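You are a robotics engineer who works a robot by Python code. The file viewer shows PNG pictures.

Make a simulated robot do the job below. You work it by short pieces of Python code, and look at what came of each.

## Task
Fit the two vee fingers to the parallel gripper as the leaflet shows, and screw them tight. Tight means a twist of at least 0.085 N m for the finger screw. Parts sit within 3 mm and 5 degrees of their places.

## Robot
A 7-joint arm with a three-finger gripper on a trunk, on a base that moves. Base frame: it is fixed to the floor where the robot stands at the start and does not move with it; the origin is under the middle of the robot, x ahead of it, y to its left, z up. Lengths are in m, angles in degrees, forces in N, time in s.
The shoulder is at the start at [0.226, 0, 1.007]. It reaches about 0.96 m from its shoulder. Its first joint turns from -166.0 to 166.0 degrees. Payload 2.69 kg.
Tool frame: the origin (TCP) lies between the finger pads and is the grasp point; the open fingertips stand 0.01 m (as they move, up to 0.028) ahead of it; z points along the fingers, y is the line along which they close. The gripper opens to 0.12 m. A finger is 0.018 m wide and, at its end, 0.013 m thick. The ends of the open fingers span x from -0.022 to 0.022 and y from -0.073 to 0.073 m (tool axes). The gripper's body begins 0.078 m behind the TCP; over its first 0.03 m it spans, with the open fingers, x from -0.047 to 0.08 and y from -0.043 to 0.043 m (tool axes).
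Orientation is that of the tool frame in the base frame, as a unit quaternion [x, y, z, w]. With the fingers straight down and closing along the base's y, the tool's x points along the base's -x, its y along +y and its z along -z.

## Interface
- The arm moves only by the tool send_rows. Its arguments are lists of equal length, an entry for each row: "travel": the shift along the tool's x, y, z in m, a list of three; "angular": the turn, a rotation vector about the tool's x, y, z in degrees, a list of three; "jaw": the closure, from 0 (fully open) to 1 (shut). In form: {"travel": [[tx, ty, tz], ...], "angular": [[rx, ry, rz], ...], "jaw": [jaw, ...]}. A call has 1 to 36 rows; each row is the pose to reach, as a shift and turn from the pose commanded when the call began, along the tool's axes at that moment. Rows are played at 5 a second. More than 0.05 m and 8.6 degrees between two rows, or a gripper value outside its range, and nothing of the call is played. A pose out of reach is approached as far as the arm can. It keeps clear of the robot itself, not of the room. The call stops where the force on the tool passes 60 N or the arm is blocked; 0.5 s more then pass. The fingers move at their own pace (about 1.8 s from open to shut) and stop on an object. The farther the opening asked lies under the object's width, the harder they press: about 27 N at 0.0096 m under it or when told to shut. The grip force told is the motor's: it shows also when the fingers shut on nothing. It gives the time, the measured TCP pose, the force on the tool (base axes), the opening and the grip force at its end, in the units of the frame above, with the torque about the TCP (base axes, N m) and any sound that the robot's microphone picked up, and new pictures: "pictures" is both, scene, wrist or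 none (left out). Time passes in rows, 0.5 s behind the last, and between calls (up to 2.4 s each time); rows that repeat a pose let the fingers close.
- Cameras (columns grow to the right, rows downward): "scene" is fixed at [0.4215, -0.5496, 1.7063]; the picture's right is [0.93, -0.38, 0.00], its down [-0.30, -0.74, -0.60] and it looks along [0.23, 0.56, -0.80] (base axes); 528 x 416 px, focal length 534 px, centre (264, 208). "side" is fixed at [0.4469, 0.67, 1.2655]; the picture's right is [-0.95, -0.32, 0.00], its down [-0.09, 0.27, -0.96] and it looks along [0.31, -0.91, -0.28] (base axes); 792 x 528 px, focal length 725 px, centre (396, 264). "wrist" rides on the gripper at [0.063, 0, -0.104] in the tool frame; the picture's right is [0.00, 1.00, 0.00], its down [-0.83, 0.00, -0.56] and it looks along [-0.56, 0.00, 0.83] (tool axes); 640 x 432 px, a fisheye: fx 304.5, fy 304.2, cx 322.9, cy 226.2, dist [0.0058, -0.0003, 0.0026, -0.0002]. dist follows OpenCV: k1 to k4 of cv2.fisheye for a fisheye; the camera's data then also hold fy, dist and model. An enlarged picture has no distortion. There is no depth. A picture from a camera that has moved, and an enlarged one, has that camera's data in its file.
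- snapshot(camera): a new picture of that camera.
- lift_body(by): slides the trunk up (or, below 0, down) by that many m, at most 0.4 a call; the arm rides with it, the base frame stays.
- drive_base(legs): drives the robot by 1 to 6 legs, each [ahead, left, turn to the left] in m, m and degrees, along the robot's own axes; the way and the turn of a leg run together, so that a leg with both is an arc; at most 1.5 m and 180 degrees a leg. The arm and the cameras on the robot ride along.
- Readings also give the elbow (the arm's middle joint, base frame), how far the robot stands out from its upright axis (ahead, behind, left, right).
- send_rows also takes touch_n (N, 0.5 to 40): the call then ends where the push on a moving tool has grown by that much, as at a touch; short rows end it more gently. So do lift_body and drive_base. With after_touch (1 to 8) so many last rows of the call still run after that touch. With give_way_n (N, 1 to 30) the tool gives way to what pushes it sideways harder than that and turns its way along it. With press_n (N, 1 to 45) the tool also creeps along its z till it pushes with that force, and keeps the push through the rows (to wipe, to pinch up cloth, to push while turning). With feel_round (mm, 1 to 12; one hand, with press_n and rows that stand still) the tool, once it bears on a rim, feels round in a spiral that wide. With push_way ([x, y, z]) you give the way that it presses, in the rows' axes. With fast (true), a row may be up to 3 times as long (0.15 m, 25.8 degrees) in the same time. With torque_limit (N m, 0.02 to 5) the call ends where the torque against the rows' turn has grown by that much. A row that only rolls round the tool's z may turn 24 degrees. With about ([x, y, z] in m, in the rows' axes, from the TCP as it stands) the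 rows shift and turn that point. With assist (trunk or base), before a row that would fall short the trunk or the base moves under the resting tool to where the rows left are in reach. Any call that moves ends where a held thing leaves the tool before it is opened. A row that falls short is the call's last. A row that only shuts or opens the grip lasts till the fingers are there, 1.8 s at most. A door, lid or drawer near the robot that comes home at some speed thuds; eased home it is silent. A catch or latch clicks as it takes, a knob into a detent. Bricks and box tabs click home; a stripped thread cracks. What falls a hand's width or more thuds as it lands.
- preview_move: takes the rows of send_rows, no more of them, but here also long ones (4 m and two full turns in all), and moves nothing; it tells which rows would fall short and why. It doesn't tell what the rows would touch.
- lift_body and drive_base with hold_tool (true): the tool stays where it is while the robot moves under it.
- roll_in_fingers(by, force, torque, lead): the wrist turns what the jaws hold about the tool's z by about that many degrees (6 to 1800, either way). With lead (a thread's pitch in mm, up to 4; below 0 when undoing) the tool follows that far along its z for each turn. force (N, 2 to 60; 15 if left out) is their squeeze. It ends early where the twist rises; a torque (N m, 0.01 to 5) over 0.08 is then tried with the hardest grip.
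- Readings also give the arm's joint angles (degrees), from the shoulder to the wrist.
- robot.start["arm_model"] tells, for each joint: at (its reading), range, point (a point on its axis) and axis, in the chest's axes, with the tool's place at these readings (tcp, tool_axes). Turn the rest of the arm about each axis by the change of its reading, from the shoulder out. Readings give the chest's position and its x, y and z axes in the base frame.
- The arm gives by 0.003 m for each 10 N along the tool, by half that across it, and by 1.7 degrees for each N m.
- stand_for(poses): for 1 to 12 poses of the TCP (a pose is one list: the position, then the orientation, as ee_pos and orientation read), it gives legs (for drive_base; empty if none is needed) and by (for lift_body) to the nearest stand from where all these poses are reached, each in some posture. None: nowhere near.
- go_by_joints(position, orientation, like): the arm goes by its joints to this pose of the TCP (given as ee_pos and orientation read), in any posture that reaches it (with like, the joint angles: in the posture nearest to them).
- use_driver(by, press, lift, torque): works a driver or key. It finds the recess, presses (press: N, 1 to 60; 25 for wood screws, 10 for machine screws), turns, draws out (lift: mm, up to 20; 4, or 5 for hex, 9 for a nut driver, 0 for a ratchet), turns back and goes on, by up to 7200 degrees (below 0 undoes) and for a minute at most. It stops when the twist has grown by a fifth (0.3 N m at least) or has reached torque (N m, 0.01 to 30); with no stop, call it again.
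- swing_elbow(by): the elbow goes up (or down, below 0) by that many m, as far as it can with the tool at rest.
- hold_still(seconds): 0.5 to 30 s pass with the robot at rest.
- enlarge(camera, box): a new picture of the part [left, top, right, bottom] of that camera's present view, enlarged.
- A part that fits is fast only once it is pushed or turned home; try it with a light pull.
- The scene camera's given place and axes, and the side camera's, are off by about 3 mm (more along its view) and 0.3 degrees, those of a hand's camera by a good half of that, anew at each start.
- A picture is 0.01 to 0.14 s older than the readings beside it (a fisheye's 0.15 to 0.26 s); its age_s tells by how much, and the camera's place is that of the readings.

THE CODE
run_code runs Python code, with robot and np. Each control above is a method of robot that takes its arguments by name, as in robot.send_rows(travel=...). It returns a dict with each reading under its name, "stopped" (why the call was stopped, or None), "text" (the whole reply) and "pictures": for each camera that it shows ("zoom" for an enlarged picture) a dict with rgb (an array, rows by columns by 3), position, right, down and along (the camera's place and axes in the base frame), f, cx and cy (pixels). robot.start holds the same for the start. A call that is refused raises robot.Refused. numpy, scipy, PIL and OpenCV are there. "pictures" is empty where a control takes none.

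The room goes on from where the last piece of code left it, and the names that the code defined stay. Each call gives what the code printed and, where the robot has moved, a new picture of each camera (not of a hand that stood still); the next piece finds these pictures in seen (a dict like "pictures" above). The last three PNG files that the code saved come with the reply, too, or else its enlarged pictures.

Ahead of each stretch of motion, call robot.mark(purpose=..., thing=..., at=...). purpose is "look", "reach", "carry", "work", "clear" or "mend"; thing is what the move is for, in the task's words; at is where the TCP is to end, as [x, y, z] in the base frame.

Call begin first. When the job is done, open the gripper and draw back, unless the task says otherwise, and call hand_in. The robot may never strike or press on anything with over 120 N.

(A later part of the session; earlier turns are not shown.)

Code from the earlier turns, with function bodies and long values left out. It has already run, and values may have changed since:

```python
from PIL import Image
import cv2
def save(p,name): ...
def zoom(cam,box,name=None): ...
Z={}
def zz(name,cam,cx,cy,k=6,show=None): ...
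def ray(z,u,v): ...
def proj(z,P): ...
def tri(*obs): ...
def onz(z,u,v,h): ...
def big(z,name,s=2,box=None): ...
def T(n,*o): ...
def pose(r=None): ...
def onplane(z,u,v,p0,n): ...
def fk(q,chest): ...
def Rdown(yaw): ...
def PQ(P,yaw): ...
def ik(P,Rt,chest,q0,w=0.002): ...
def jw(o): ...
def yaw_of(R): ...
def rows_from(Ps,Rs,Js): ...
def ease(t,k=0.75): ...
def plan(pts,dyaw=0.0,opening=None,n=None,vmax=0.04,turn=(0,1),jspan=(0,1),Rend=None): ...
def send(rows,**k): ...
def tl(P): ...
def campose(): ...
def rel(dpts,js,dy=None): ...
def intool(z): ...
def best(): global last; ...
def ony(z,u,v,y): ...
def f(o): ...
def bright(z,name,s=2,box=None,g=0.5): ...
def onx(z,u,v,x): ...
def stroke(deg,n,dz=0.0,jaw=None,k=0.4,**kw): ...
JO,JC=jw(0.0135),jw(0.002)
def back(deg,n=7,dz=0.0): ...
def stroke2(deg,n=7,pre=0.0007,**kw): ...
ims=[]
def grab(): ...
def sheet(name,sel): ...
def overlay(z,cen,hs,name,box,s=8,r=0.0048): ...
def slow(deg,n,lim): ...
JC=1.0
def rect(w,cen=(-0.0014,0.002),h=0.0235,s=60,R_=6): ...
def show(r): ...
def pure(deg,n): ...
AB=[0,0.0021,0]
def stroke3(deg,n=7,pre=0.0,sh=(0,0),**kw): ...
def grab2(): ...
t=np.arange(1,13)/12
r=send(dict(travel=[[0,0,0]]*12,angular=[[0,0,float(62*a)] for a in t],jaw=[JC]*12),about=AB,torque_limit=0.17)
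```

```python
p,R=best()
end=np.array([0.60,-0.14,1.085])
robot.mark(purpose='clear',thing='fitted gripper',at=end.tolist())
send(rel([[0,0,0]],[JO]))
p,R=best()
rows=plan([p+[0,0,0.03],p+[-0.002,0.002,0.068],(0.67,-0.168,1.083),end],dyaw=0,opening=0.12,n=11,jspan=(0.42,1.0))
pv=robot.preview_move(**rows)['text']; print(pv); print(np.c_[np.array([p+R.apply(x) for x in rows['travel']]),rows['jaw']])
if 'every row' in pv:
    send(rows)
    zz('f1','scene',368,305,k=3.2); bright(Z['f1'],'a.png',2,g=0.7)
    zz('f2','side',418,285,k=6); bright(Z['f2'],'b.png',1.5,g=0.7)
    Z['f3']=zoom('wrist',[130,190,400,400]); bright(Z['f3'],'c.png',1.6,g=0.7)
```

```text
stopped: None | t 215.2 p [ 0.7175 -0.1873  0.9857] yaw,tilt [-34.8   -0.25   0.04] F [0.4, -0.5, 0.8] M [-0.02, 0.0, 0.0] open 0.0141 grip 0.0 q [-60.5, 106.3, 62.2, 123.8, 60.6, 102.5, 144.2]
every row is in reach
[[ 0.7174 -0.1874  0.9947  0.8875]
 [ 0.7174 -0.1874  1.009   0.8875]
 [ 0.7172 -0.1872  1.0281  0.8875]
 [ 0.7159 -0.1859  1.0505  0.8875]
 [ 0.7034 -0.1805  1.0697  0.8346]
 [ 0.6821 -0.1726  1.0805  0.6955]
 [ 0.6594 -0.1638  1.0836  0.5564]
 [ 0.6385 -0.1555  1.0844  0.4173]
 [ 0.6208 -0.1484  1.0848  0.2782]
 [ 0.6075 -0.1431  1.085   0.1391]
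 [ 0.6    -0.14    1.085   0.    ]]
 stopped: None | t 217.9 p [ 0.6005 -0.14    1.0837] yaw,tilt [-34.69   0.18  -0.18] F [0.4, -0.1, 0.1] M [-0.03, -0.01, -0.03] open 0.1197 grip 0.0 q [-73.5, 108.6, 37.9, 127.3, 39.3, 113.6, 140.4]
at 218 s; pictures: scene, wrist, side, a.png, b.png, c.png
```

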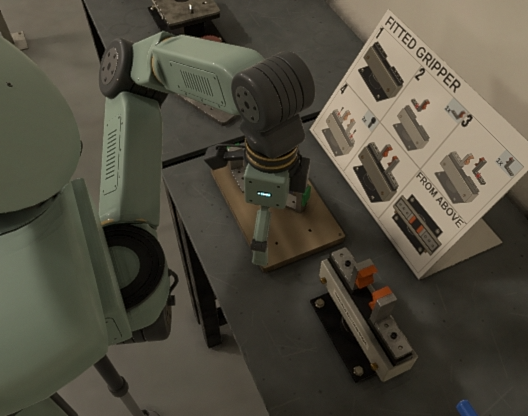

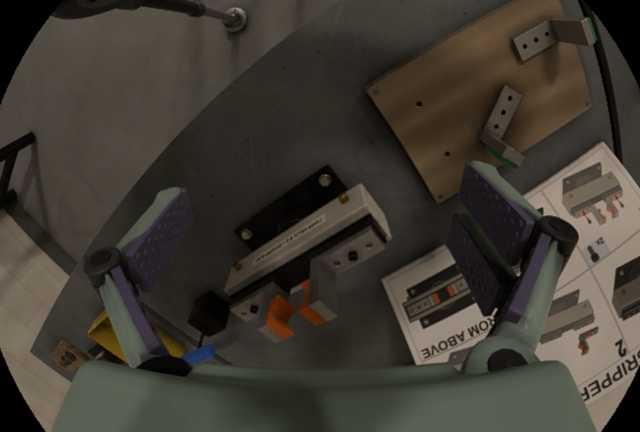

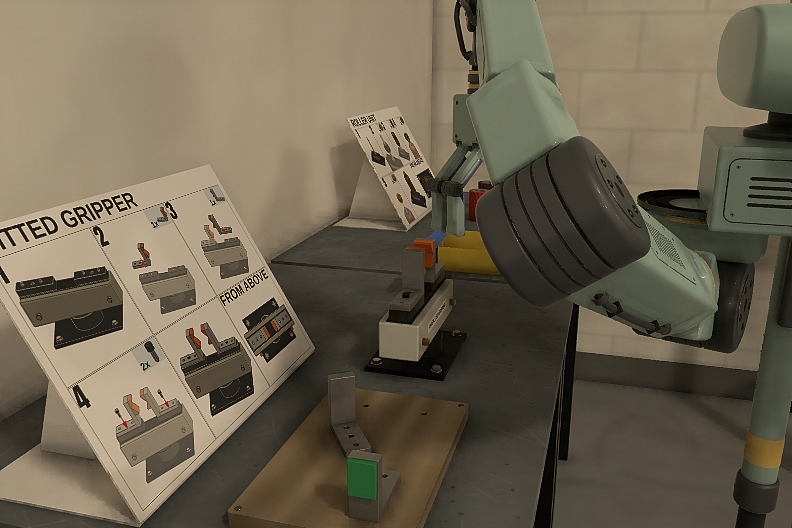

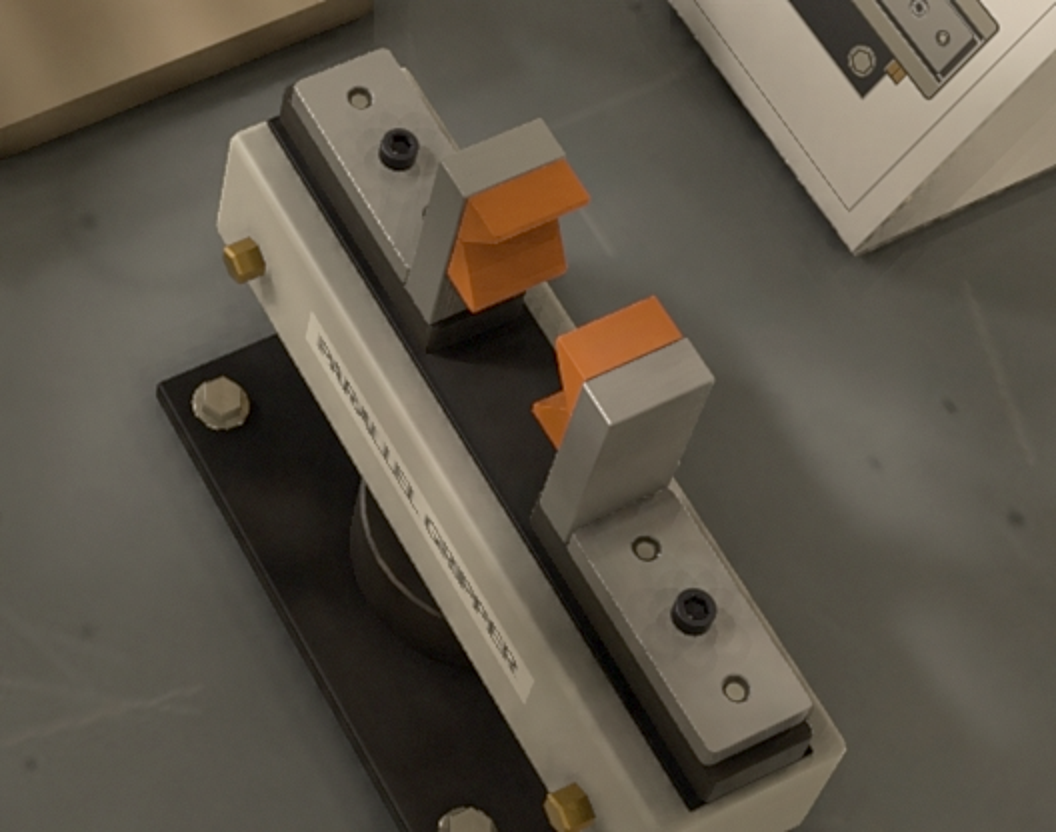

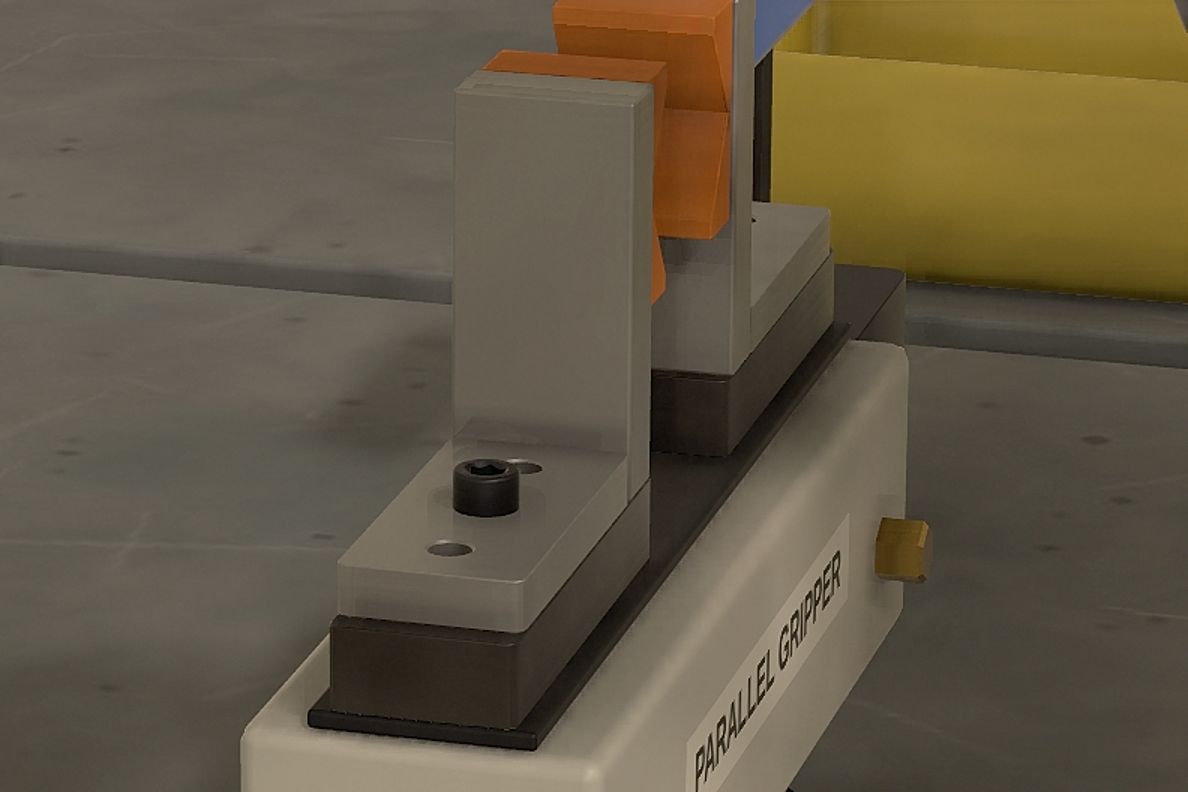

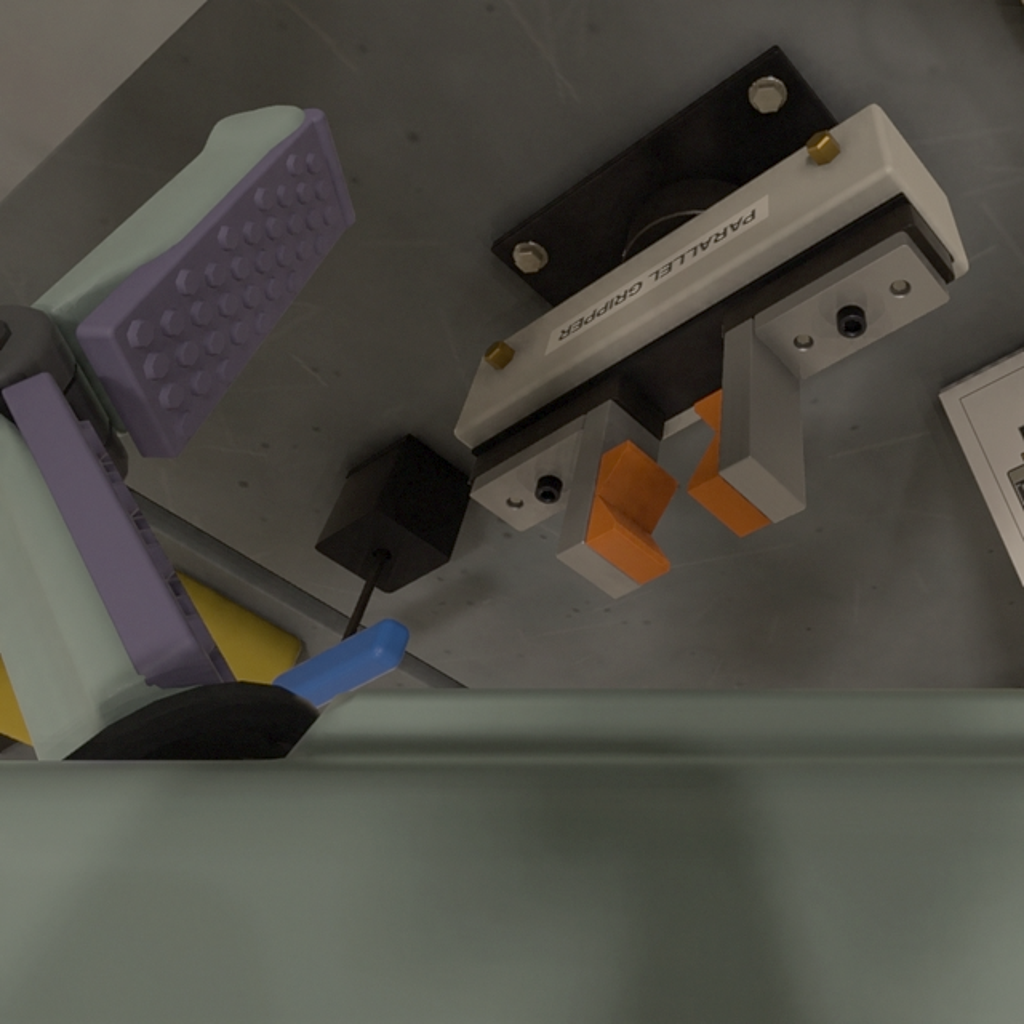

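Request:
hand_in()

```text
Handed in.
```

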